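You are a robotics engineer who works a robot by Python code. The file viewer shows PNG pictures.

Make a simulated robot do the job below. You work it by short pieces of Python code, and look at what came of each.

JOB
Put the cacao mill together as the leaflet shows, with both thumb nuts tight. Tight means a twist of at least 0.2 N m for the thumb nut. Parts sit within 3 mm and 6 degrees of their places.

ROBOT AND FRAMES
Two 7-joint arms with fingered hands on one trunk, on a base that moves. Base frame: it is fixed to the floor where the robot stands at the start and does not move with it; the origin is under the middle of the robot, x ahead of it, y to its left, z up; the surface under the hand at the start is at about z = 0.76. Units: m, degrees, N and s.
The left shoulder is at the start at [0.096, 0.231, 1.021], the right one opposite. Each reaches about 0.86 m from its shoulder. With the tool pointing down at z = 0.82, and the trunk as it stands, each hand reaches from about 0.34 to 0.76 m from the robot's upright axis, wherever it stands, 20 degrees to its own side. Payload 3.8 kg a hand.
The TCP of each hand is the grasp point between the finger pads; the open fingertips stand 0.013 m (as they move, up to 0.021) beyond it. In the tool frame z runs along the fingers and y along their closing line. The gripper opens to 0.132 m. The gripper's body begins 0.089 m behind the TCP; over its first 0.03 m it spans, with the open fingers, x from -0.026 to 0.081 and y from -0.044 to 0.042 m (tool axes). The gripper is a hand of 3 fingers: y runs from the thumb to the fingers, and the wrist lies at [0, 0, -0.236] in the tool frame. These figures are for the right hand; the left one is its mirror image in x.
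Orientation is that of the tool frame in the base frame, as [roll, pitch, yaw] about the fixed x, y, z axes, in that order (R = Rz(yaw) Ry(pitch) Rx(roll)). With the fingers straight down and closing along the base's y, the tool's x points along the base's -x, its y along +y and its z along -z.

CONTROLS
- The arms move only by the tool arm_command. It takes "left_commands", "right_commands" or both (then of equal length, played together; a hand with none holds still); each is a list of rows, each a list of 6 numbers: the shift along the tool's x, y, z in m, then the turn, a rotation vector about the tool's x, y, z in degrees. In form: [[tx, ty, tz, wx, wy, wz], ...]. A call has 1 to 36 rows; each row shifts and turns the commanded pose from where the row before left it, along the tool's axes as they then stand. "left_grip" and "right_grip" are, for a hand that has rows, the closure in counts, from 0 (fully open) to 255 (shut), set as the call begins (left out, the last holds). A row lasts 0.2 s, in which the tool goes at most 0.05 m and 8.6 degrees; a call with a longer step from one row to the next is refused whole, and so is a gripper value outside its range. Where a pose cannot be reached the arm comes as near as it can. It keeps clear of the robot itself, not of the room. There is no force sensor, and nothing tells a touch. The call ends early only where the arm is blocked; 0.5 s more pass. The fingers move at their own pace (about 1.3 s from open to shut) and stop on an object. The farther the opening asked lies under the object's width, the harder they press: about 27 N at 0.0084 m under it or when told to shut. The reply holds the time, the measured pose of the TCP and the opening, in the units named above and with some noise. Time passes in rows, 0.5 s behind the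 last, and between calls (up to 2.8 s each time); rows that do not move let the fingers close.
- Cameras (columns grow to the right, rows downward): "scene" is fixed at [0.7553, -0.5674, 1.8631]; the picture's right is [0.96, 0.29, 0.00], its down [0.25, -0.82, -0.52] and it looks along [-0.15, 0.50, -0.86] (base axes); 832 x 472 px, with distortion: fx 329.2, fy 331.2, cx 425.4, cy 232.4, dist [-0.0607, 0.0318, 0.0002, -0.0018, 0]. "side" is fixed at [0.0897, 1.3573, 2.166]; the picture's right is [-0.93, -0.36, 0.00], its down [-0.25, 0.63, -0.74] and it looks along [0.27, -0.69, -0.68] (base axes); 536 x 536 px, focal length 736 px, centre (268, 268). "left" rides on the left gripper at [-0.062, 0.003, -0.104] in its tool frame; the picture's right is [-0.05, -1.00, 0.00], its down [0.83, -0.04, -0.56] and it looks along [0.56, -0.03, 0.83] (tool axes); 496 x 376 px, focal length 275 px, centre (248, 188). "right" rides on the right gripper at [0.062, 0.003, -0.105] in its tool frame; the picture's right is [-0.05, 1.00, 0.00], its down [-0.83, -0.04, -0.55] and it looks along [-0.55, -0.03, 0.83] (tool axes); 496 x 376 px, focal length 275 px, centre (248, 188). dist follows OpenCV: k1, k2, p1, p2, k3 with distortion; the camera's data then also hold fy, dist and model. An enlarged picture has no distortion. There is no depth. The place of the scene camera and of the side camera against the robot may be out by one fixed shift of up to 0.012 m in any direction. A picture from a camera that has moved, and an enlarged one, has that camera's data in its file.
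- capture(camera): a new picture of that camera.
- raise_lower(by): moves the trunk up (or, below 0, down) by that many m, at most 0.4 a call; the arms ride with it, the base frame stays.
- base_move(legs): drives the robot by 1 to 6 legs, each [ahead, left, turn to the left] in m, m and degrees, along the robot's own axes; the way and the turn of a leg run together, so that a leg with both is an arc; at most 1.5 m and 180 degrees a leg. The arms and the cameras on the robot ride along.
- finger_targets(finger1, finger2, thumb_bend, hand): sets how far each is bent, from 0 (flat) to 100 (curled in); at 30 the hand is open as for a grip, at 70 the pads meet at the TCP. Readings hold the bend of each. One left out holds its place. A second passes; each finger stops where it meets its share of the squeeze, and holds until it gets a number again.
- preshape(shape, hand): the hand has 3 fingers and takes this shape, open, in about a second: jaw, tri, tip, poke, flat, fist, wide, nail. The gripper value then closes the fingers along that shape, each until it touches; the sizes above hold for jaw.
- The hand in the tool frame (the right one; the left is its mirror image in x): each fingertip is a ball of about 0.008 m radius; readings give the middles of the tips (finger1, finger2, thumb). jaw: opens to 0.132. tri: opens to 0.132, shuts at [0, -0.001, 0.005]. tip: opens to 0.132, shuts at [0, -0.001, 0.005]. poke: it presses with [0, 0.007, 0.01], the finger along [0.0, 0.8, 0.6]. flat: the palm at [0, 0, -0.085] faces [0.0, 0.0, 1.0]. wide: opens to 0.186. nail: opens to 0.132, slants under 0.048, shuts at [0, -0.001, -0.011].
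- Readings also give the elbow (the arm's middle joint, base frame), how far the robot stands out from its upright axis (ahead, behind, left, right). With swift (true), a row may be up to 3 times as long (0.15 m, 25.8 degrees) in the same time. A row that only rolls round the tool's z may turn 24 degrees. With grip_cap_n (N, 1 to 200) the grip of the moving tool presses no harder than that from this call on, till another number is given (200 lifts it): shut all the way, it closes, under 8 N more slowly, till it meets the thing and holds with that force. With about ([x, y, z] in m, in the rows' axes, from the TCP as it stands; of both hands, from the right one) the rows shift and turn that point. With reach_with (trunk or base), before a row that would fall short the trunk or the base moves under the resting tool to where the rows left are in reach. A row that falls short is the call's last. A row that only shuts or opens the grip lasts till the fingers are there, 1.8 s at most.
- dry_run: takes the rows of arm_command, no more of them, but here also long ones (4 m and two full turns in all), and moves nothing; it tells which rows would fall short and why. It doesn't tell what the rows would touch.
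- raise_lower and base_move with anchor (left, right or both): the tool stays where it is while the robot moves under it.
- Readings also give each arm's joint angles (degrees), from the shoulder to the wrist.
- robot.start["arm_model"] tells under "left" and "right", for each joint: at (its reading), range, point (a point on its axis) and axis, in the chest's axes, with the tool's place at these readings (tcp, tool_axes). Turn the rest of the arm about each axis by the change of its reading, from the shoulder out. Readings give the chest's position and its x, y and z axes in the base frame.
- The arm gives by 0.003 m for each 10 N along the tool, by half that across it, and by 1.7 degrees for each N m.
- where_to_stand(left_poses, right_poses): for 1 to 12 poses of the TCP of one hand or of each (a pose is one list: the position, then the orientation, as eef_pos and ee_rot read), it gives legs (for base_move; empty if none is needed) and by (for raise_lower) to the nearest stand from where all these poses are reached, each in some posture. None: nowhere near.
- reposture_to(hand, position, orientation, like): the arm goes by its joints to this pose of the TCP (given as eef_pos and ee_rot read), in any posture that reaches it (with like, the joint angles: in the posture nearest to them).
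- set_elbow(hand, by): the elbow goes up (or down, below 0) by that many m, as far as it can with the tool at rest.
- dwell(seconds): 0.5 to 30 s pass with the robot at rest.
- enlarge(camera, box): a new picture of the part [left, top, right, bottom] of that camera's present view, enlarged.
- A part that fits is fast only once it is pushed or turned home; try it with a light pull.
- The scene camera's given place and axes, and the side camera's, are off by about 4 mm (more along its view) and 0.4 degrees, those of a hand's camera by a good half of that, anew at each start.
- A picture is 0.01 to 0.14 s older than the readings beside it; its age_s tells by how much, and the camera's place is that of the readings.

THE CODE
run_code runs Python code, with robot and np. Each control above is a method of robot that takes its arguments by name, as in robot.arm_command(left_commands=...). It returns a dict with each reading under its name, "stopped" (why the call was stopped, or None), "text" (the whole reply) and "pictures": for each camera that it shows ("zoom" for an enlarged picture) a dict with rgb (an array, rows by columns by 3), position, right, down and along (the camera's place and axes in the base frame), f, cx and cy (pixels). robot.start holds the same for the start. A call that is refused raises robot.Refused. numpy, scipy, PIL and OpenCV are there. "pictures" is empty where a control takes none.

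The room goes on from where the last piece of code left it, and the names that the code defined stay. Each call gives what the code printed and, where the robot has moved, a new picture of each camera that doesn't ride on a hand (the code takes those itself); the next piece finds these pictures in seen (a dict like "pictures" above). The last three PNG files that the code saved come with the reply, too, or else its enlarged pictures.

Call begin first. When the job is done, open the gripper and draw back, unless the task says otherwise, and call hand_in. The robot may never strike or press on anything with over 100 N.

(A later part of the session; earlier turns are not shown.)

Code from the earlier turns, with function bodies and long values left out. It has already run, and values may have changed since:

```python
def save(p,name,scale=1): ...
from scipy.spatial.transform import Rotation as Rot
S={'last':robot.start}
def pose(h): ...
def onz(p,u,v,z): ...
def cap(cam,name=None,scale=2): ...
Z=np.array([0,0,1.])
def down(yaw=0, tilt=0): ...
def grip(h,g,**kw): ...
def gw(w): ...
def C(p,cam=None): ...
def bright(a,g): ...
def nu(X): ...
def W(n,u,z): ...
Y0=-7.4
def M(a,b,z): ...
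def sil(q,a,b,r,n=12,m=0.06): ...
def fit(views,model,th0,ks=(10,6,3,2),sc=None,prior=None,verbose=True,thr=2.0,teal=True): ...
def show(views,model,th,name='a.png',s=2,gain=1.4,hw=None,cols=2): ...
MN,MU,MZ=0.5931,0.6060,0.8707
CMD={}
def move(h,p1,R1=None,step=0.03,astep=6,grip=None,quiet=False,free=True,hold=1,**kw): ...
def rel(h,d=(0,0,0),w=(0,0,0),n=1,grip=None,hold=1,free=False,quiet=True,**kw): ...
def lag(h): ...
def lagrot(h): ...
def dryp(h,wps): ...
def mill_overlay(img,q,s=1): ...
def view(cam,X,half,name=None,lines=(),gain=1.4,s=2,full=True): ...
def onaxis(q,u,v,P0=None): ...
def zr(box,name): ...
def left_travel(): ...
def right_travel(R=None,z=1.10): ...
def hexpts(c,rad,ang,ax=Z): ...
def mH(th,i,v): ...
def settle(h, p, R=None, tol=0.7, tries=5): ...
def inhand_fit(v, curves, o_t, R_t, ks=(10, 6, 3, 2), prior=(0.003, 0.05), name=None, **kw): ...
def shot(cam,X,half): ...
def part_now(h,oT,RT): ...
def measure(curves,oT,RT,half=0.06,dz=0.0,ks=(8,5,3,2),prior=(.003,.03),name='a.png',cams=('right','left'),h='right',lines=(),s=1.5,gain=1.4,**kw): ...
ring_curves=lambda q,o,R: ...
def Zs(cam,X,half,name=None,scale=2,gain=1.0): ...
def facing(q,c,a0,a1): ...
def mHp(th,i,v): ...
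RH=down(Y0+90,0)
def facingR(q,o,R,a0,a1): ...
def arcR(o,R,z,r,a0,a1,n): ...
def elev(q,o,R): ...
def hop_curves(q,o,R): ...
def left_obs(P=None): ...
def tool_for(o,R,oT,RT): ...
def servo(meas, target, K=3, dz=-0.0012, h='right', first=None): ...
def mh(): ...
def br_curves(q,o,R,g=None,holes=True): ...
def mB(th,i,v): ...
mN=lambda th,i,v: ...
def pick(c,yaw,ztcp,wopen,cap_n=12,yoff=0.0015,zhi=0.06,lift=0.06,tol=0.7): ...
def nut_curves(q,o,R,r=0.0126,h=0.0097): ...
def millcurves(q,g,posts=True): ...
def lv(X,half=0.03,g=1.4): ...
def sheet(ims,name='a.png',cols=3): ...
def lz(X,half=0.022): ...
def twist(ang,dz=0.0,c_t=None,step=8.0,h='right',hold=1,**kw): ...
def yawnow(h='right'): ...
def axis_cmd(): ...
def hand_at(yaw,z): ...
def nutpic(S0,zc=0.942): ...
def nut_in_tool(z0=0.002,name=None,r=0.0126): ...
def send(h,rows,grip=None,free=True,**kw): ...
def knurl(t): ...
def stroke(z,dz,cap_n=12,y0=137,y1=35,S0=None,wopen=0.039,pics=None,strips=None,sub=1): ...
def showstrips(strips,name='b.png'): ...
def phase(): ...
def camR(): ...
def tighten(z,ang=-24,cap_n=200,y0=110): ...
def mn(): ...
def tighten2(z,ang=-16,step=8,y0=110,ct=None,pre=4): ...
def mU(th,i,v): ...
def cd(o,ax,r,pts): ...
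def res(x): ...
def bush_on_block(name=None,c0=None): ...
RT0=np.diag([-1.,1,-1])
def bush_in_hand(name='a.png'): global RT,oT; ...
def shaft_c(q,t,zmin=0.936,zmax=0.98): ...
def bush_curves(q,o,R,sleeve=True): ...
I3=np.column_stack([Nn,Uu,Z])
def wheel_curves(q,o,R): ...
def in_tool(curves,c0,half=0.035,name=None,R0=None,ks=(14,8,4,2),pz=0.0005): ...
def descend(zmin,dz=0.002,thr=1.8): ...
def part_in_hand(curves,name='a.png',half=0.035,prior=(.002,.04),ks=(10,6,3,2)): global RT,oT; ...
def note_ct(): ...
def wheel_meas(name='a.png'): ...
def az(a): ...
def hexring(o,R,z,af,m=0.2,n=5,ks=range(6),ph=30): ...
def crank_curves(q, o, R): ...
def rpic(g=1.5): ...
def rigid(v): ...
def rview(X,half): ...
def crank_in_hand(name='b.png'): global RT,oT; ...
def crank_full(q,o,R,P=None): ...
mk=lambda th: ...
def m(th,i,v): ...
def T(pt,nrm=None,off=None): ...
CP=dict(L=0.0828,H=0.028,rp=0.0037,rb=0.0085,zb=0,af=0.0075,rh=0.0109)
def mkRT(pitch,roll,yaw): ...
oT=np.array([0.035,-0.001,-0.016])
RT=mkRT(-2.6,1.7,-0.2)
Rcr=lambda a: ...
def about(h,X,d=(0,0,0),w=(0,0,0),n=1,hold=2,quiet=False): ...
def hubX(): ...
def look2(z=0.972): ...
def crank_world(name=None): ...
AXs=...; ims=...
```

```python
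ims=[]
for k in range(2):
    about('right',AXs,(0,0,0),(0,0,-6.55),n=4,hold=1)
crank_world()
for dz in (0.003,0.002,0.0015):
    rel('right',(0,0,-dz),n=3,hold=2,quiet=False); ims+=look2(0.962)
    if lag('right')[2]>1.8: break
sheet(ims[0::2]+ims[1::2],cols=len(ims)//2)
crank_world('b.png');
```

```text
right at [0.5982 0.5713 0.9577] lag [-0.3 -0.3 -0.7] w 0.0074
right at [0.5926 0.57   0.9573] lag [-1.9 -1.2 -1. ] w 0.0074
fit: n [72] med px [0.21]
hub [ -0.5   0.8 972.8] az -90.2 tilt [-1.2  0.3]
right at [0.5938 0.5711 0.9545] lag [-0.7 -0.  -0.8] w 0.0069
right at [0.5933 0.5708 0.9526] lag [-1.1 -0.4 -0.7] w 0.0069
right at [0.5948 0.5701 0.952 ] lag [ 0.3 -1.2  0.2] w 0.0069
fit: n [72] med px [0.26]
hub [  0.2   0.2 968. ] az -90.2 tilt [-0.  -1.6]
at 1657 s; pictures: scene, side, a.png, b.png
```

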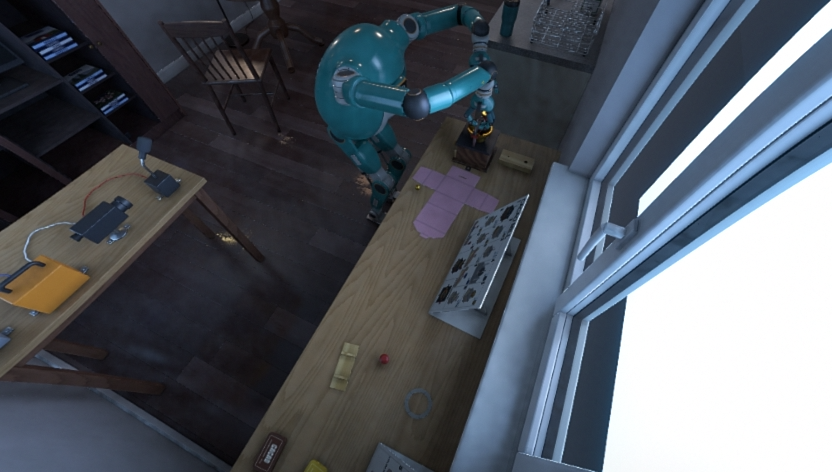

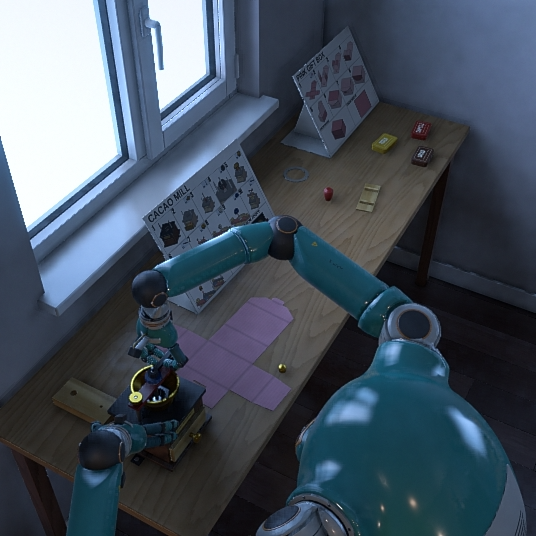

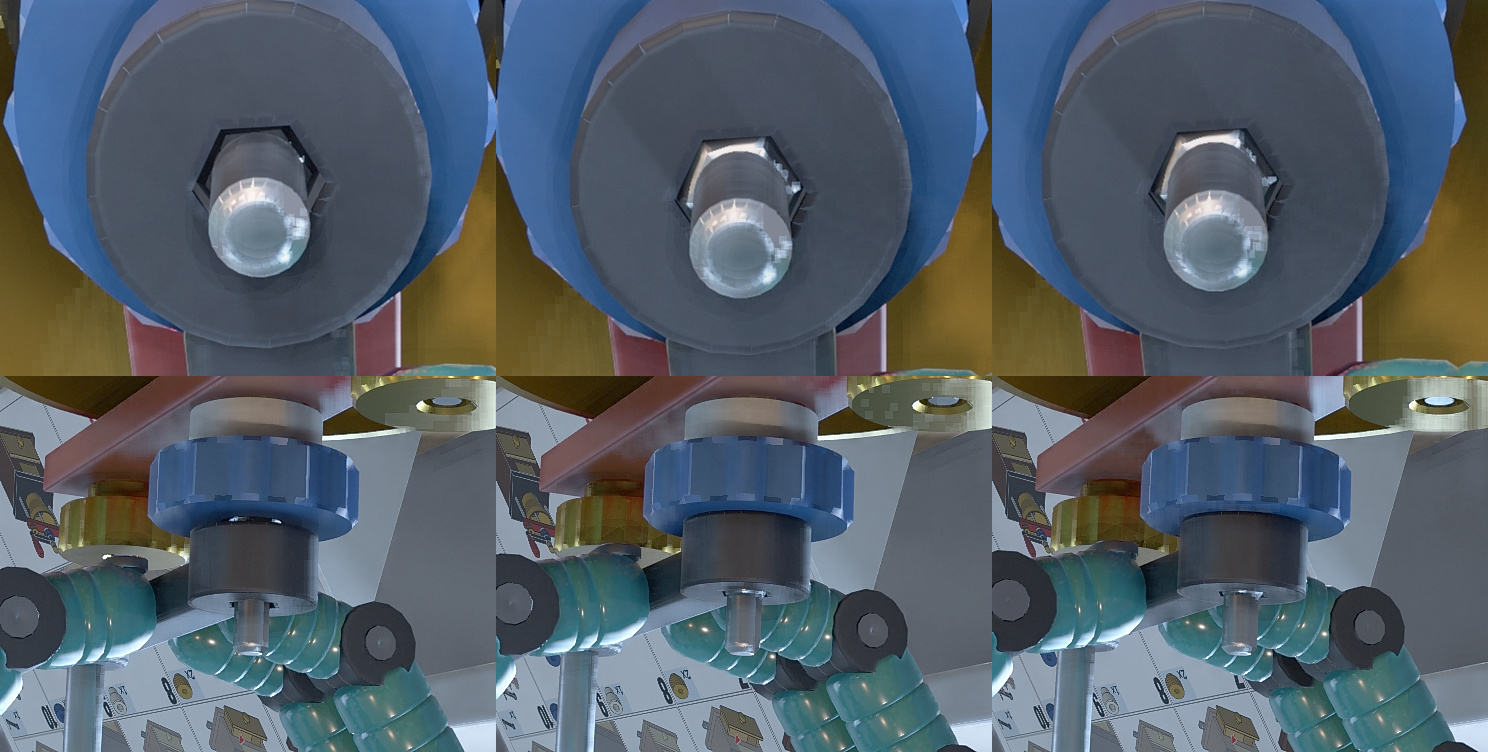

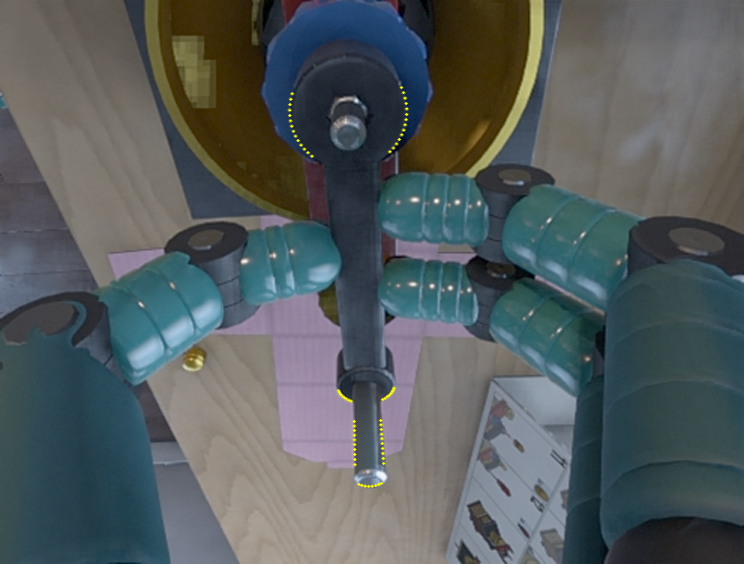

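```python
r=grip('right',gw(0.032)); r=rel('right',hold=2,quiet=False)
rel('right',(0,0,0.06),n=8,free=True,quiet=False)
def crank_rest(name='b.png',cams=('right','left'),a0=-90):
    o0=M(0,0,0.9657); R0=Rcr(a0); vs=[shot(c,M(0,-0.04,0.975),0.075 if c=='right' else 0.05) for c in cams]
    def m(th,i,v):
        q=v['q']; o=o0+W(*th[:3]); R=Rot.from_rotvec(W(*th[3:6])).as_matrix()@R0
        if v['cam']=='right': return q,crank_full(q,o,R)[3:]
        b=o+R[:,0]*CP['L']
        return q,sil(q,b+R[:,2]*0.004,b+R[:,2]*0.024,CP['rp'],10)+sil(q,o-R[:,2]*0.011,o-R[:,2]*0.001,0.0109,8)+[arcR(o,R,-0.0006,0.0109,*facingR(q,o,R,120,150),6),arcR(o,R,-0.0006,0.0109,*facingR(q,o,R,210,240),6),arcR(b,R,CP['H'],0.0028,*facingR(q,b,R,140,220),5)]
    th=fit(vs,m,np.zeros(6),ks=(10,6,3,1.5),prior=[.002,.002,.001,.03,.03,.05]); o=o0+W(*th[:3]); Rr=Rot.from_rotvec(W(*th[3:6])).as_matrix()@R0
    print('hub',np.round((nu(o)-[MN,MU,0])*1000,1),'az',round(np.degrees(np.arctan2(*nu(Rr[:,0])[[1,0]])),1),'tilt',np.round(np.degrees(nu(Rr[:,2])[:2]),1),'pin top',np.round((nu(o+Rr[:,0]*CP['L']+Rr[:,2]*CP['H'])-[MN,MU,0])*1000,1))
    if name: show(vs,m,th,name,s=1.5,gain=1.6)
    return o,Rr
oc,Rc_=crank_rest()
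```

```text
right at [0.5948 0.5701 0.9517] lag [ 0.3 -1.2 -0.1] w 0.0305
right at [0.5941 0.5699 1.0126] lag [-0.4 -1.1  0.6] w 0.0311
fit: n [72, 48] med px [0.33, 0.65]
hub [  0.3  -1.5 964.8] az -90.0 tilt [ 1.1 -1.9] pin top [  0.8 -85.2 990.1]
at 1661 s; pictures: scene, side, b.png
```

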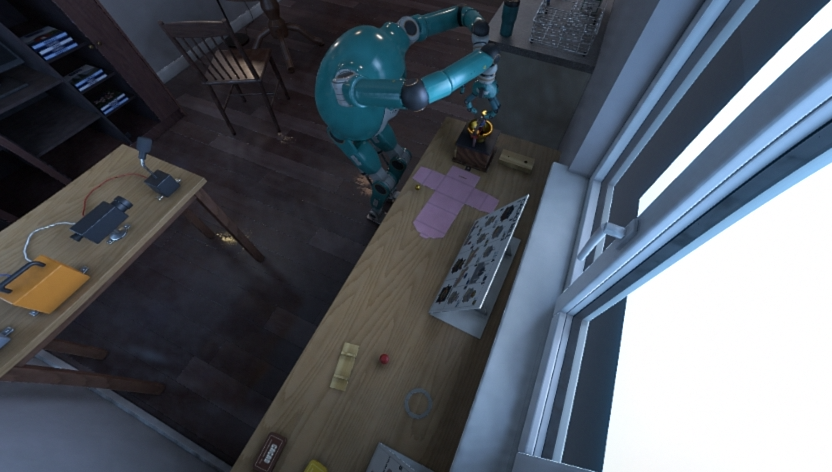

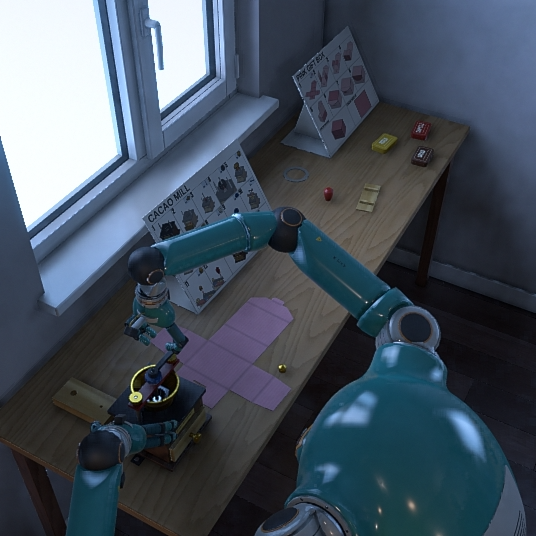

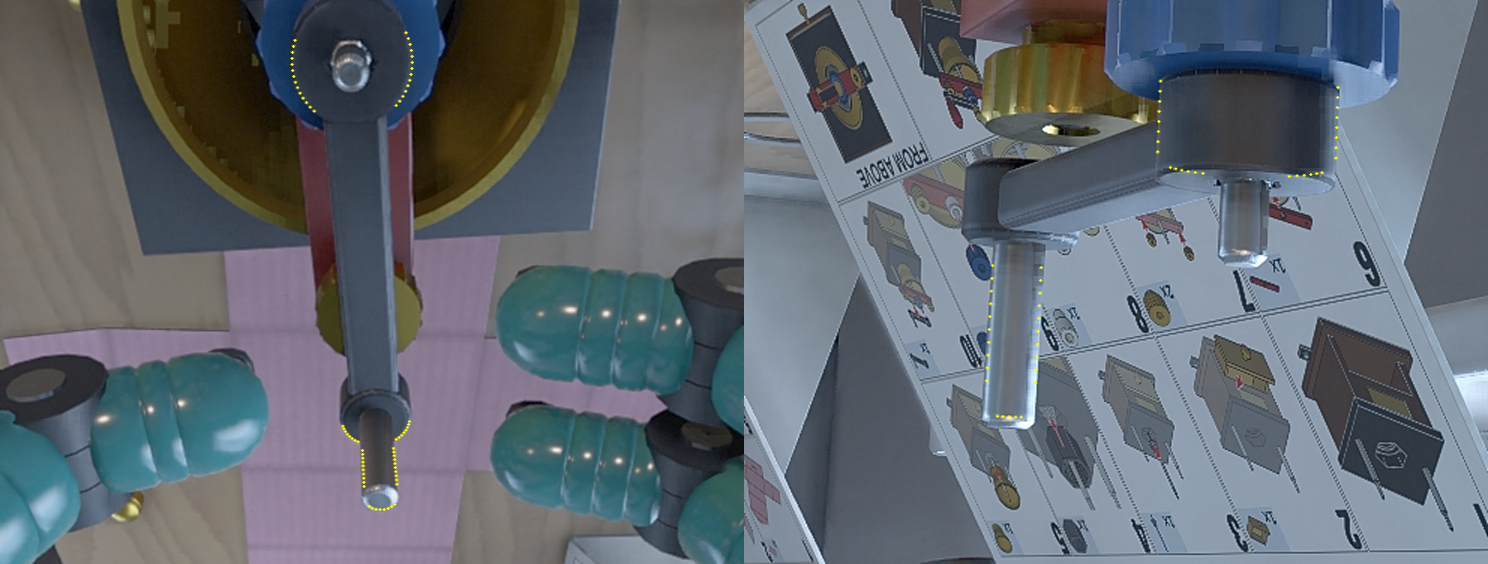

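```python
rel('right',(0,0,0.05),n=3,free=True)
CA0=W(0.429,0.335,0.768)
dryp('right',[(W(0.50,0.42,1.03),down(Y0,0)),(W(0.43,0.335,0.90),RH),(W(0.43,0.335,0.757),RH)])
move('right',W(0.52,0.43,1.05),down(Y0,0),step=0.03,astep=8,quiet=True)
move('right',W(0.43,0.335,0.90),down(Y0+80,0),step=0.03,astep=8,quiet=True)
move('right',W(0.43,0.335,0.86),RH,step=0.02); 
k1=rview(CA0,0.04); save(bright(k1['rgb'],1.4),'a.png',2)
p=cap('right','b.png')
Zs('side',CA0,0.04,'c.png',scale=1.5,gain=1.5); None
```

```text
5 every row is in reach
right at [0.428  0.336  0.8592] err [-2.   1.  -0.8] [-0.   0.2  0.2] J [88, 92, -67, 132, 92, -79, -119] w 0.0311
at 1669 s; pictures: scene, side, a.png, b.png, c.png
```

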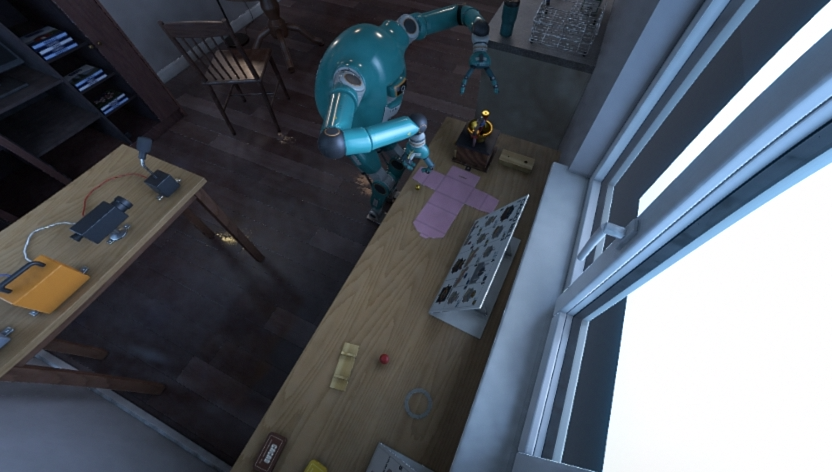

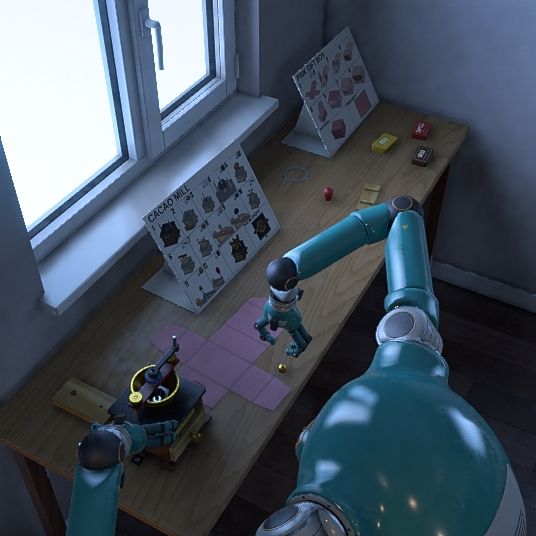

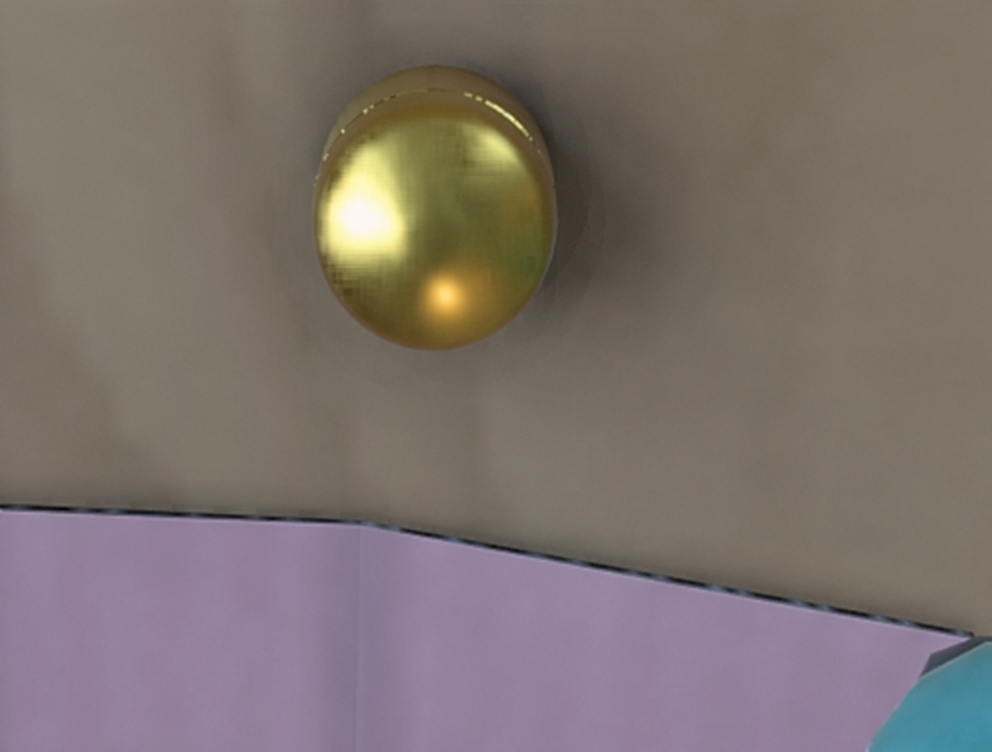

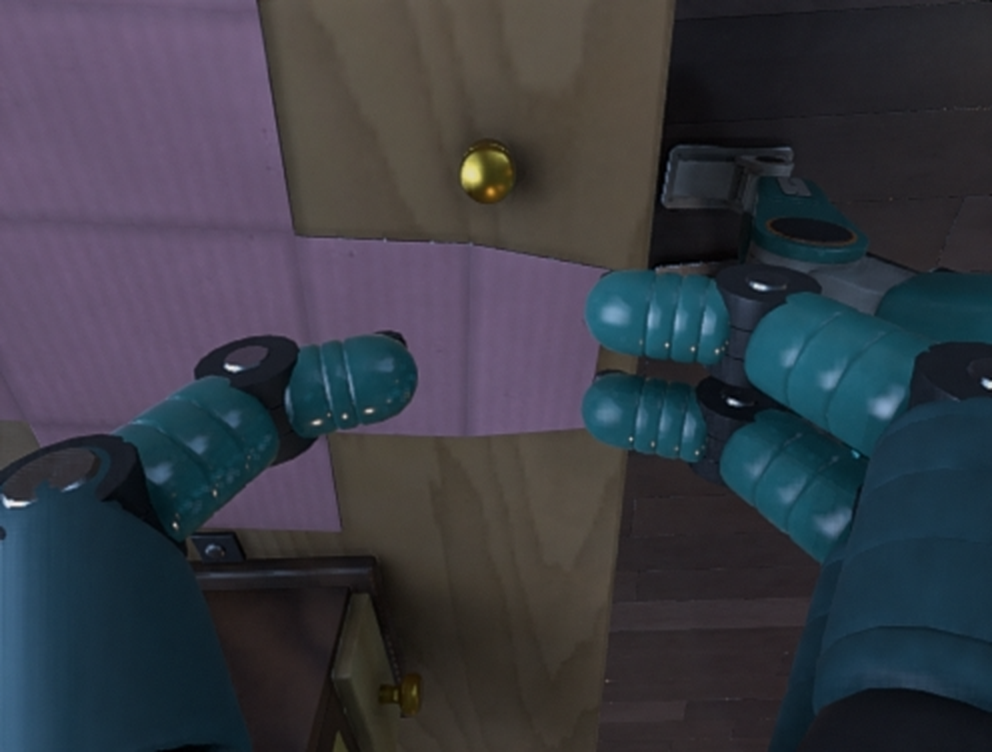

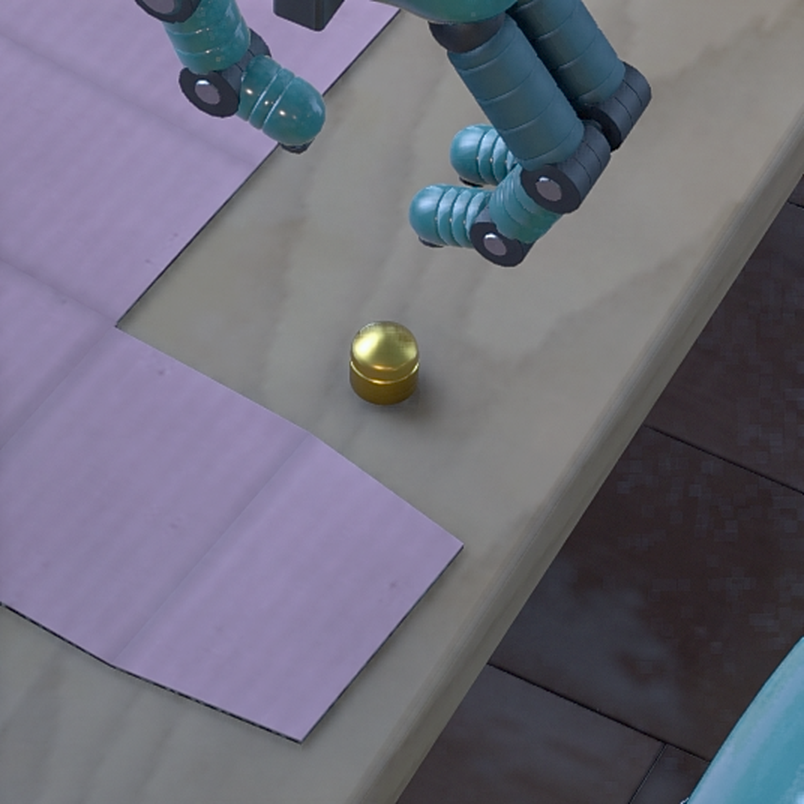

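```python
q=C(k1); c=onz(q,436/2,222/2,0.775); print(nu(c),np.linalg.norm(onz(q,315/2,222/2,0.775)-onz(q,557/2,222/2,0.775))/2)
CA0=W(*nu(c)[:2],0.768)
k2=Zs('left',CA0,0.02,'b.png',gain=1.6)
move('right',W(nu(c)[0],nu(c)[1]-0.05,0.795),RH,step=0.015)
k3=rview(CA0,0.025); save(bright(k3['rgb'],1.4),'a.png',2)
```

```text
[0.4314 0.3213 0.775 ] 0.009090539336959825
right at [0.4316 0.2714 0.7962] err [0.2 0.1 1.2] [0.1 0.2 0.1] J [78, 97, -72, 126, 86, -68, -130] w 0.0311
at 1670 s; pictures: scene, side, b.png, a.png
```

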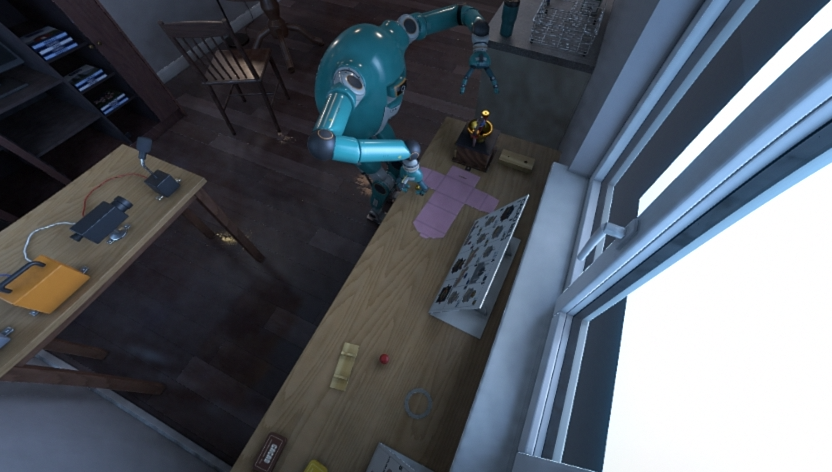

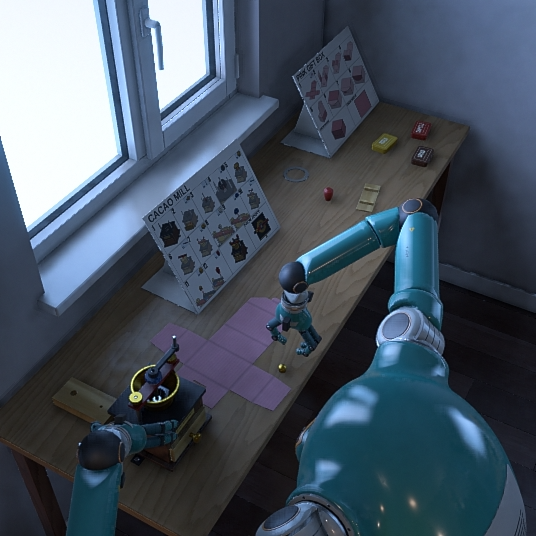

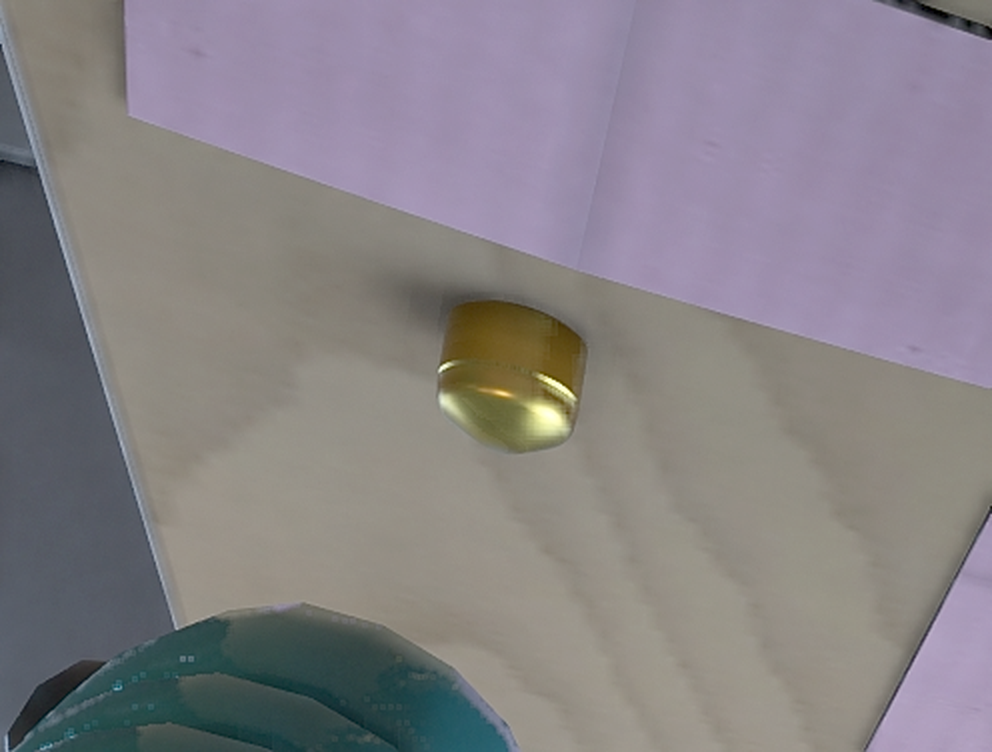

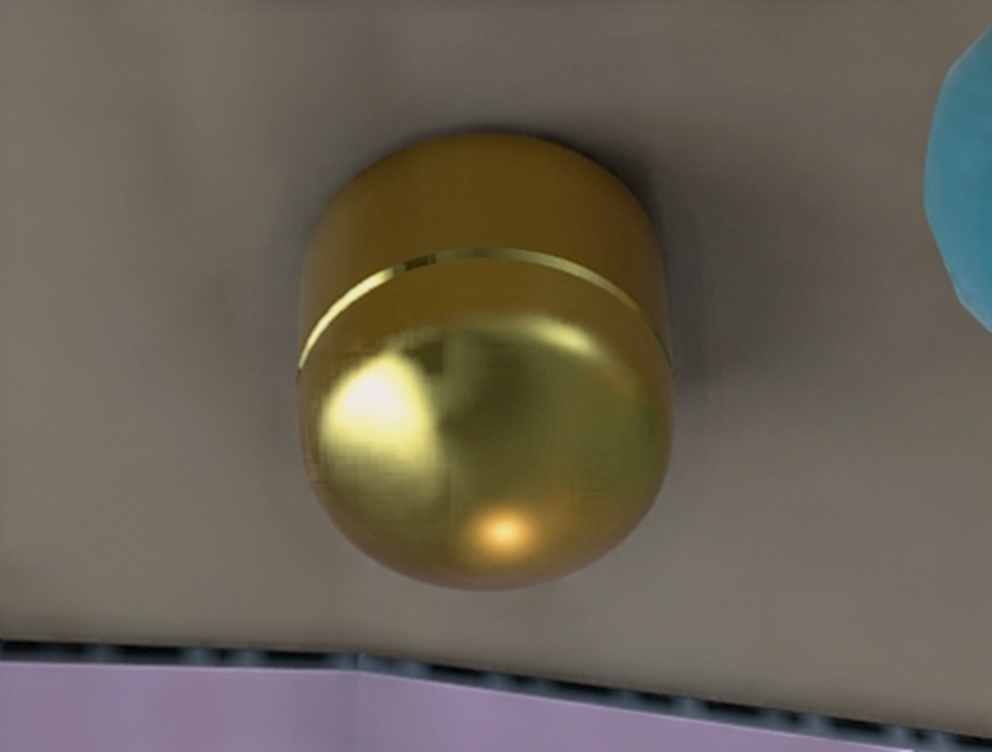

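```python
def cap_curves(q,o,R):
    # o: centre of the underside
    e=elev(q,o,R); r=0.009; cs=[arcR(o,R,0.0004,r,*facingR(q,o,R,-50,50),20)]
    if e>25: cs+=[arcR(o,R,0.0128,r-0.0002,*facingR(q,o,R,140,220),16),arcR(o,R,0.0085,r,*facingR(q,o,R,-40,40),12)]
    if e<55: cs+=sil(q,o+R[:,2]*0.001,o+R[:,2]*0.012,r,8)
    return cs
c0=W(0.4314,0.3213,0.760)
def m(th,i,v): return C(v),cap_curves(C(v),c0+W(*th[:3]),I3)
th=fit([k1,k3],m,np.zeros(3),ks=(14,8,4,2),prior=[.003,.003,.001]); print(th*1000); show([k1,k3],m,th,'a.png',s=1.5)
c0=c0+W(*th[:3])
grip('right',gw(0.029))
P=c0-RH[:,1]*0.0005; P[2]=0.785
move('right',P+Z*0.01,RH,step=0.015,quiet=True); move('right',P,RH,step=0.006)
c1=in_tool(cap_curves,c0,half=0.03,name='b.png')
```

```text
fit: n [39, 39] med px [0.45, 0.5]
[0.2079 0.5974 0.1792]
right at [0.4317 0.3195 0.7837] err [-0.5 -2.4 -1.3] [-0.   0.2  0.1] J [80, 89, -73, 128, 81, -70, -120] w 0.0294
fit: n [41] med px [0.2]
part [0.4311 0.3179 0.7656] in tool [ 1.5  0.5 18.1]
at 1673 s; pictures: scene, side, a.png, b.png
```

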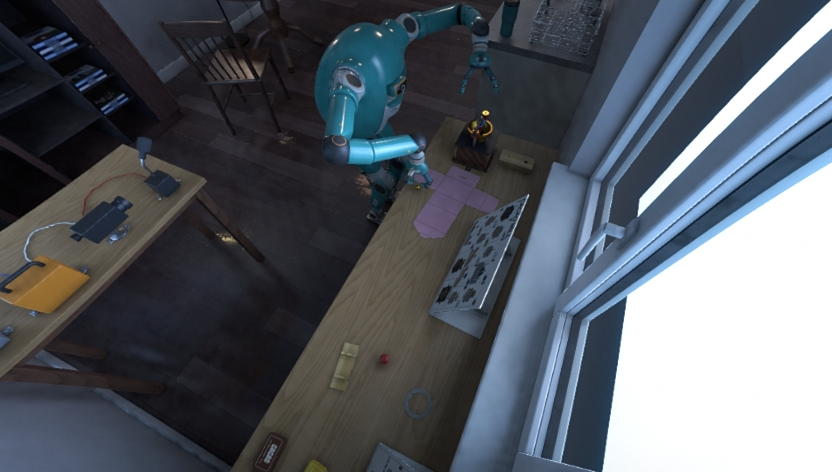

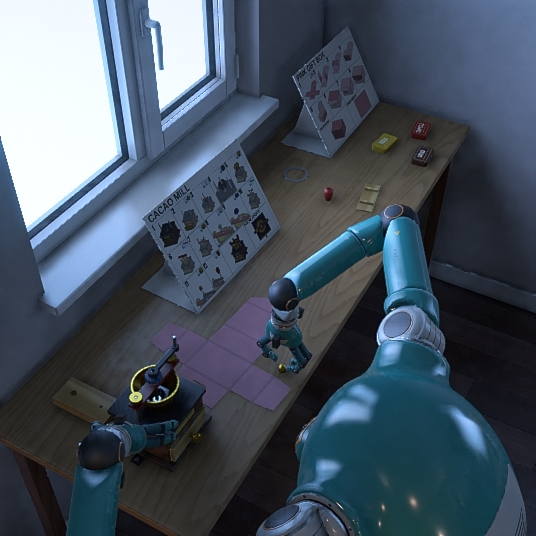

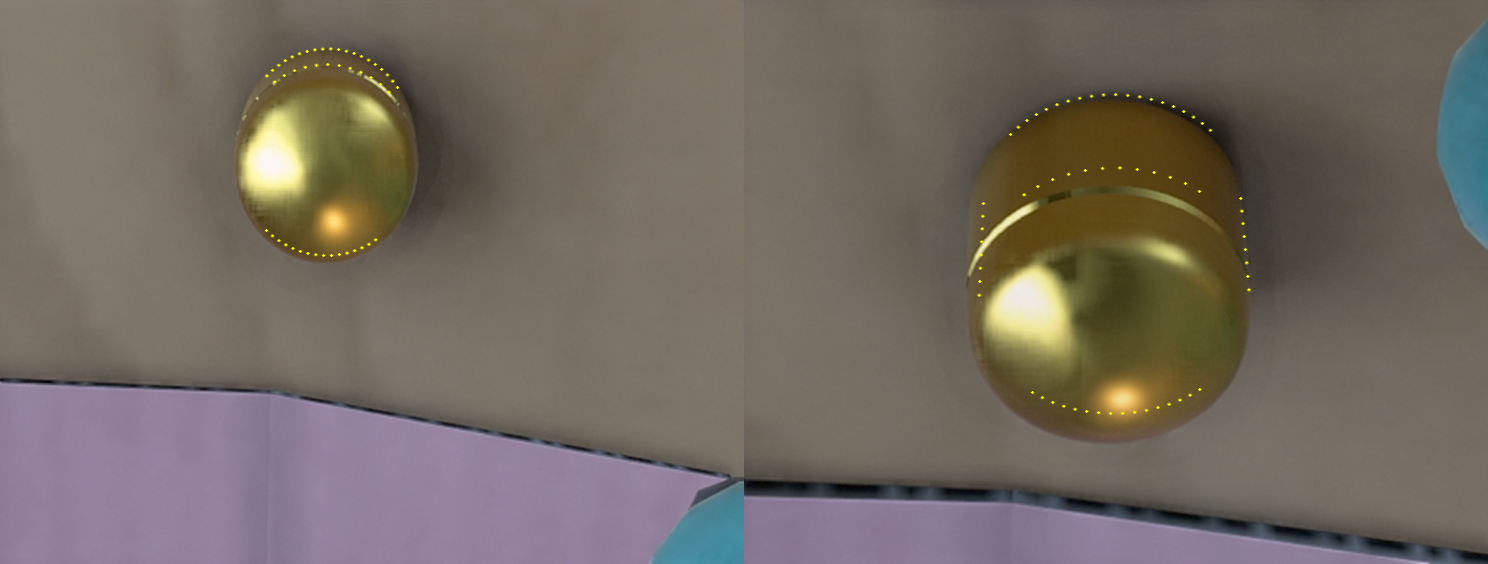

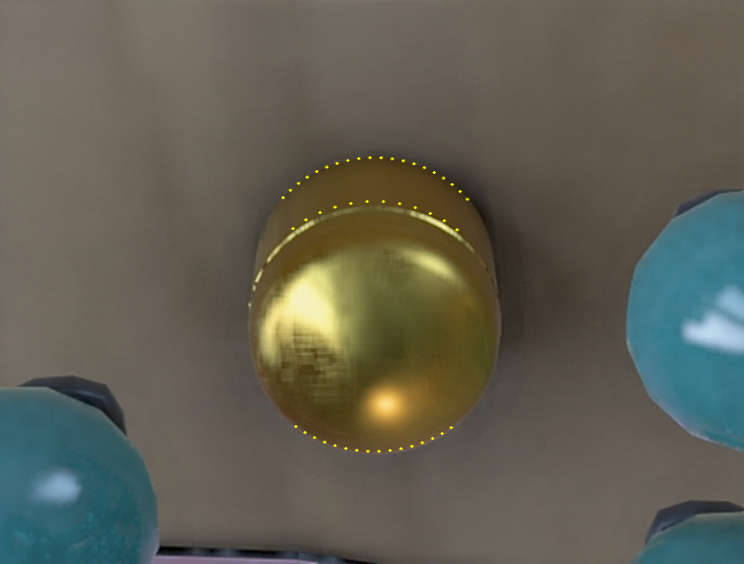

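```python
KP=[0.0094,0.0102,0.0148]
def cap_curves(q,o,R,P=None):
    r,zg,zt=P if P is not None else KP
    e=elev(q,o,R); cs=[arcR(o,R,0.0004,r,*facingR(q,o,R,-50,50),20)]
    if e>25: cs+=[arcR(o,R,zt,r-0.0002,*facingR(q,o,R,140,220),16),arcR(o,R,zg,r,*facingR(q,o,R,-60,60),16)]
    cs+=sil(q,o+R[:,2]*0.002,o+R[:,2]*0.013,r,8)
    return cs
k4=rview(c0+Z*0.008,0.03); c0=W(0.4318,0.3218,0.7605)
def m(th,i,v): return C(v),cap_curves(C(v),c0+W(th[3+2*i],th[4+2*i],0),I3,np.array(KP)+th[:3])
th=fit([k1,k3,k4],m,np.zeros(9),ks=(14,8,4,2),prior=[.001,.002,.002]+[.003]*6); print(th*1000); show([k1,k3,k4],m,th,'a.png',s=1,cols=3)
KP=list(np.array(KP)+th[:3]); c0=c0+W(th[3::2].mean(),th[4::2].mean(),0); print(KP,nu(c0))
```

```text
fit: n [67, 68, 49] med px [0.55, 0.4, 0.47]
[-0.1779 -0.4465 -0.1981 -0.2723  0.125   0.1847  0.4913  0.8464  1.1792]
[np.float64(0.009222064871864144), np.float64(0.00975347624194605), np.float64(0.014601902790460542)] [0.4321 0.3224 0.7605]
at 1673 s; pictures: a.png
```

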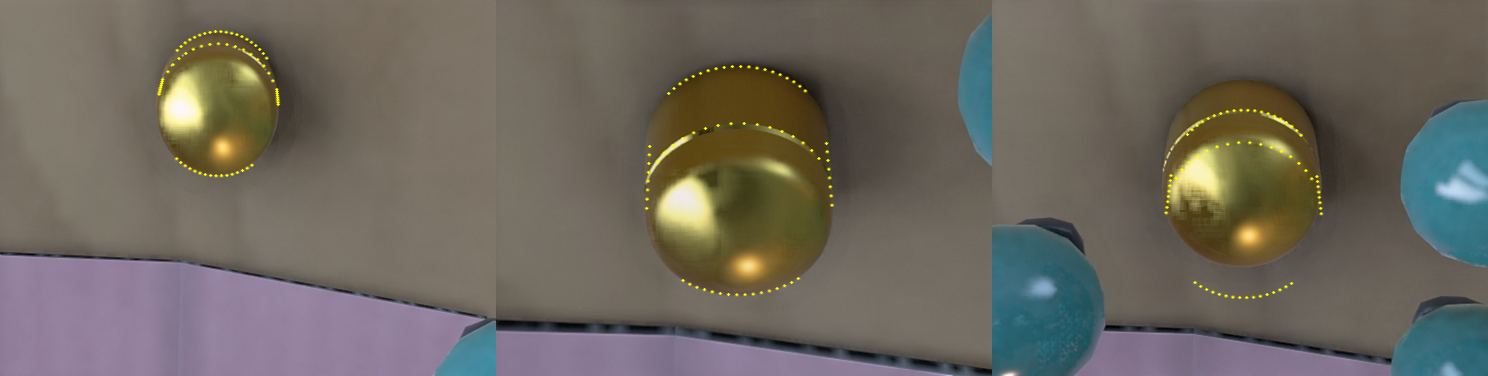

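```python
c0=W(0.4318,0.3212,0.7605)
P=c0-RH[:,1]*0.0007; P[2]=0.763
move('right',P,RH,step=0.005)
descend(0.755,thr=1.5)
def cap_tool(name=None,half=0.03,prior=(.002,.01)):
    global oT,RT
    p,R=pose('right'); v=rview(p+R@oT+Z*0.008,half)
    oT,RT=inhand_fit(v,cap_curves,oT,RT,name=name,prior=prior,ks=(14,8,4,2))
    print('axis in tool',np.round(np.degrees(RT[:2,2]),1),'w',S['last']['right_width'])
oT=np.array([0,0.0007,-0.003]); RT=RT0.copy()
cap_tool('a.png')
```

```text
right at [0.4327 0.3213 0.7631] err [0.2 0.1 0.1] [-0.   0.2  0.1] J [78, 87, -74, 126, 78, -69, -119] w 0.0294
right at [0.4323 0.3222 0.7615] lag [-0.2  0.9  0.5] w 0.0294
right at [0.4326 0.3212 0.7597] lag [ 0.1 -0.   0.7] w 0.0294
right at [0.4313 0.3211 0.7571] lag [-1.2 -0.1  0.1] w 0.0294
right at [0.4326 0.3212 0.7559] lag [ 0.1 -0.   0.9] w 0.0295
right at [0.4328 0.3212 0.7556] lag [0.3 0.  2.6] w 0.0295
fit: n [59] med px [0.31]
in hand mm [ 0.04  0.5  -2.58] turn [-0.02 -0.07  0.  ]
axis in tool [ 0.1 -0. ] w 0.0295
at 1678 s; pictures: scene, side, a.png
```

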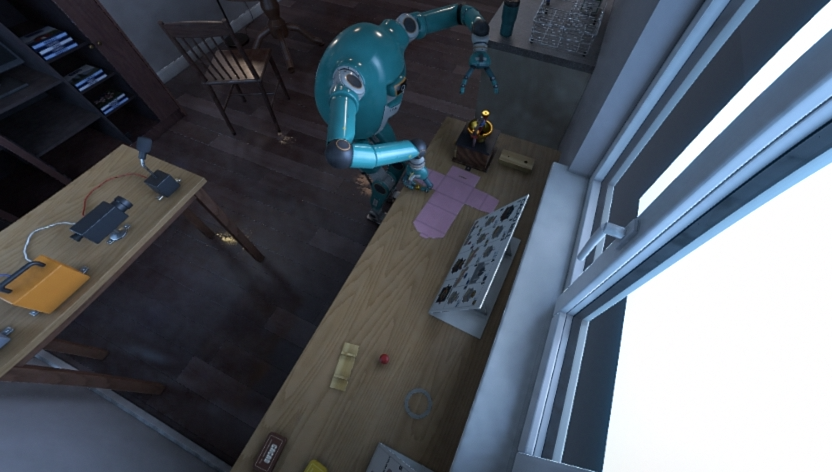

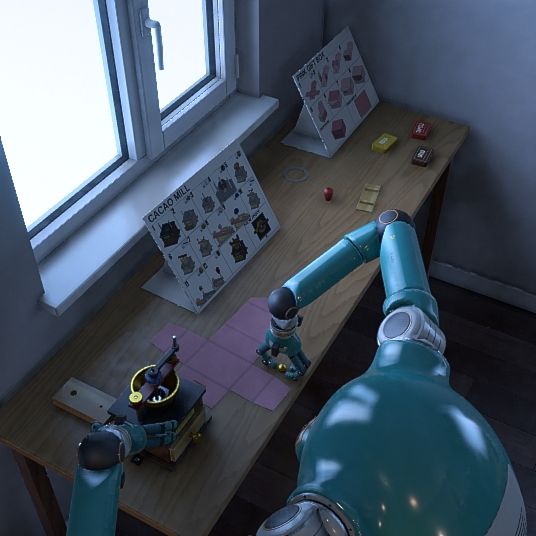

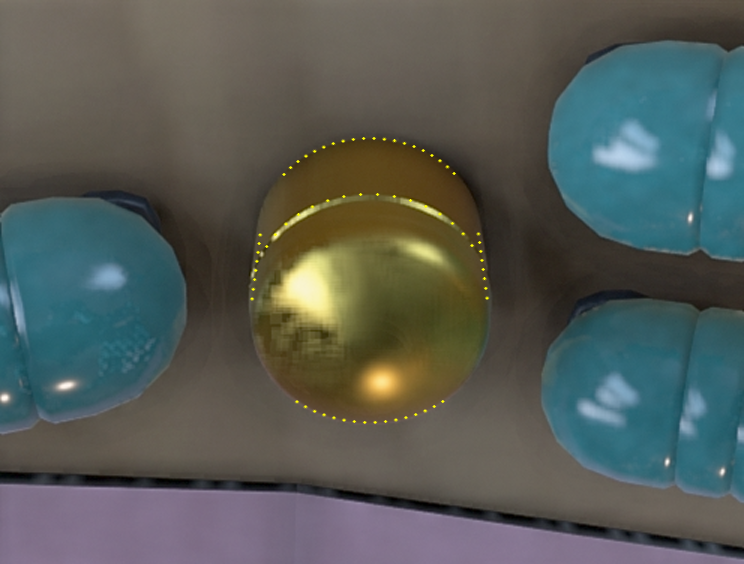

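```python
r=rel('right',(0,0,0.001),n=1,hold=1)
r=grip('right',255,grip_cap_n=5); r=rel('right',hold=3,quiet=False); print(r['right_fingertips'],r['right_bend'])
cap_tool('a.png',prior=(.002,.03))
r=rel('right',(0,0,0.012),n=3,hold=2,free=True,quiet=False); print(r['right_fingertips'])
cap_tool('b.png',prior=(.002,.03))
Zs('left',pose('right')[0]+Z*0.01,0.03,'c.png',gain=1.6); None
```

```text
right at [0.4333 0.321  0.7568] lag [ 0.7 -0.2  2.8] w 0.011
[[0.012, 0.0119, -0.0115], [-0.0116, 0.0122, -0.0112], [0.0001, -0.0147, -0.0115]] [73.0, 73.0, 56.0]
fit: n [41] med px [0.45]
in hand mm [ 0.27  1.   -3.55] turn [0.87 0.93 0.  ]
axis in tool [-0.9  0.9] w 0.011
right at [0.433  0.3217 0.7664] lag [0.3 0.4 0.3] w 0.0101
[[0.012, 0.0119, -0.0115], [-0.0116, 0.0122, -0.0112], [0.0001, -0.0147, -0.0115]]
fit: n [41] med px [0.2]
in hand mm [ 0.43  0.81 -3.61] turn [ 0.4   0.15 -0.  ]
axis in tool [-1.   1.3] w 0.0101
at 1681 s; pictures: scene, side, a.png, b.png, c.png
```

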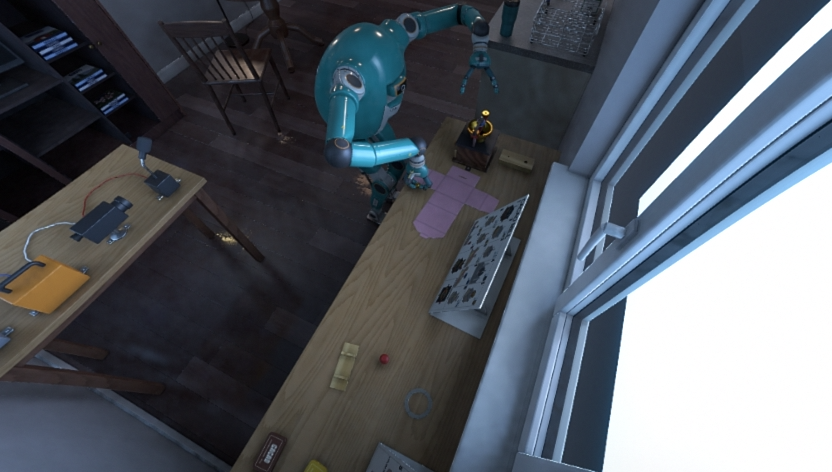

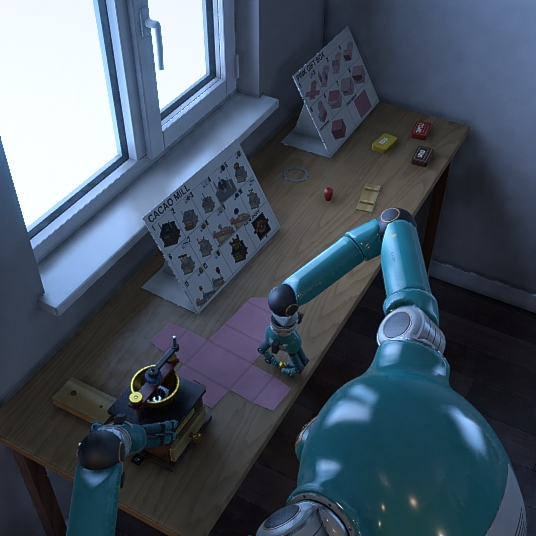

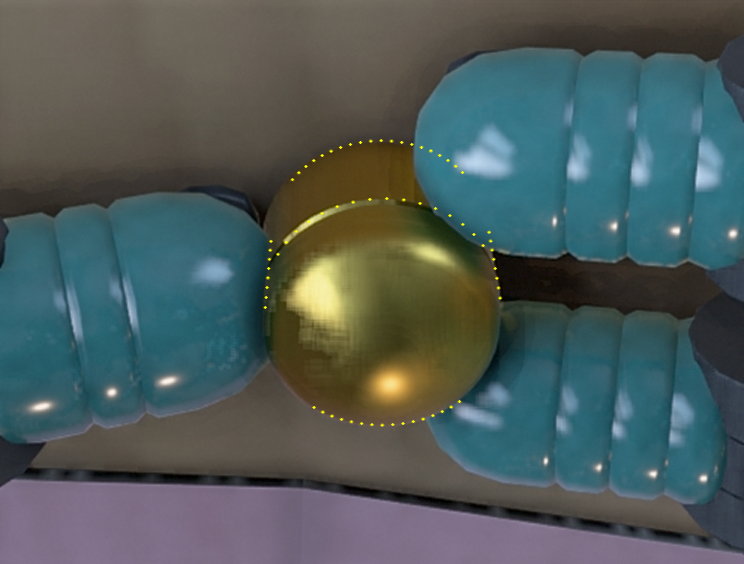

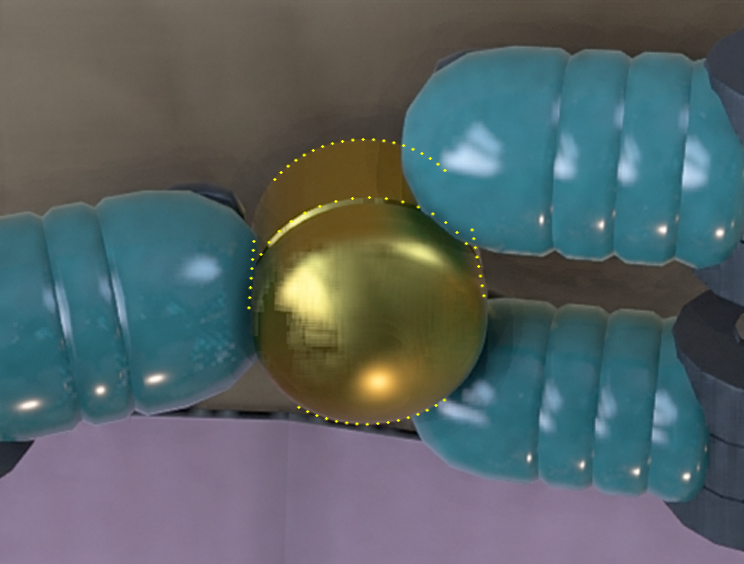

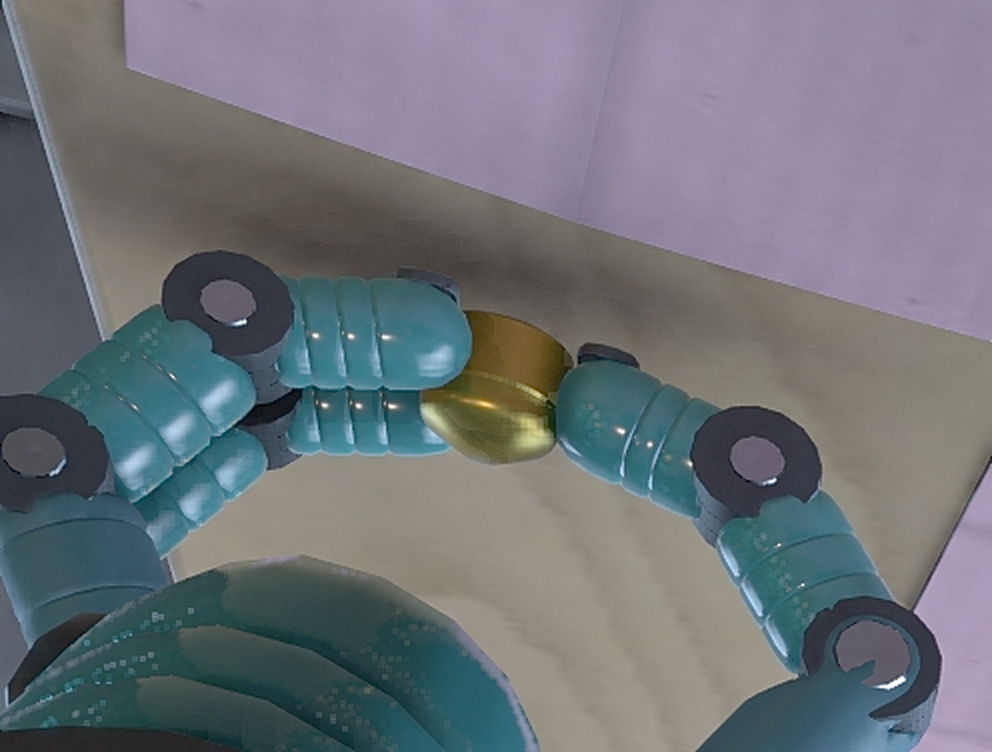

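```python
move('right',W(0.44,0.33,0.86),RH,step=0.012,quiet=True)
move('right',W(0.50,0.40,1.04),RH,step=0.02,quiet=True)
move('right',M(0,0,1.04),RH,step=0.02,quiet=True)
move('right',M(0.0003,-0.0008,0.996),RH,step=0.01,hold=2)
cap_tool(None,prior=(.002,.03))
a=shot('right',M(0,0,0.985),0.03); b=shot('left',M(0,0,0.985),0.025)
save(bright(a['rgb'],1.5),'a.png',2); save(bright(b['rgb'],1.5),'b.png',2)
```

```text
right at [0.594  0.6036 0.9967] err [ 0.6 -1.6  0.7] [ 0.1 -0.3 -0. ] J [119, 37, -71, 75, 99, -97, -115] w 0.0096
fit: n [38] med px [0.23]
in hand mm [ 0.18  0.26 -3.25] turn [ 0.   -0.68 -0.01]
axis in tool [-0.3  1.3] w 0.0096
at 1691 s; pictures: scene, side, a.png, b.png
```

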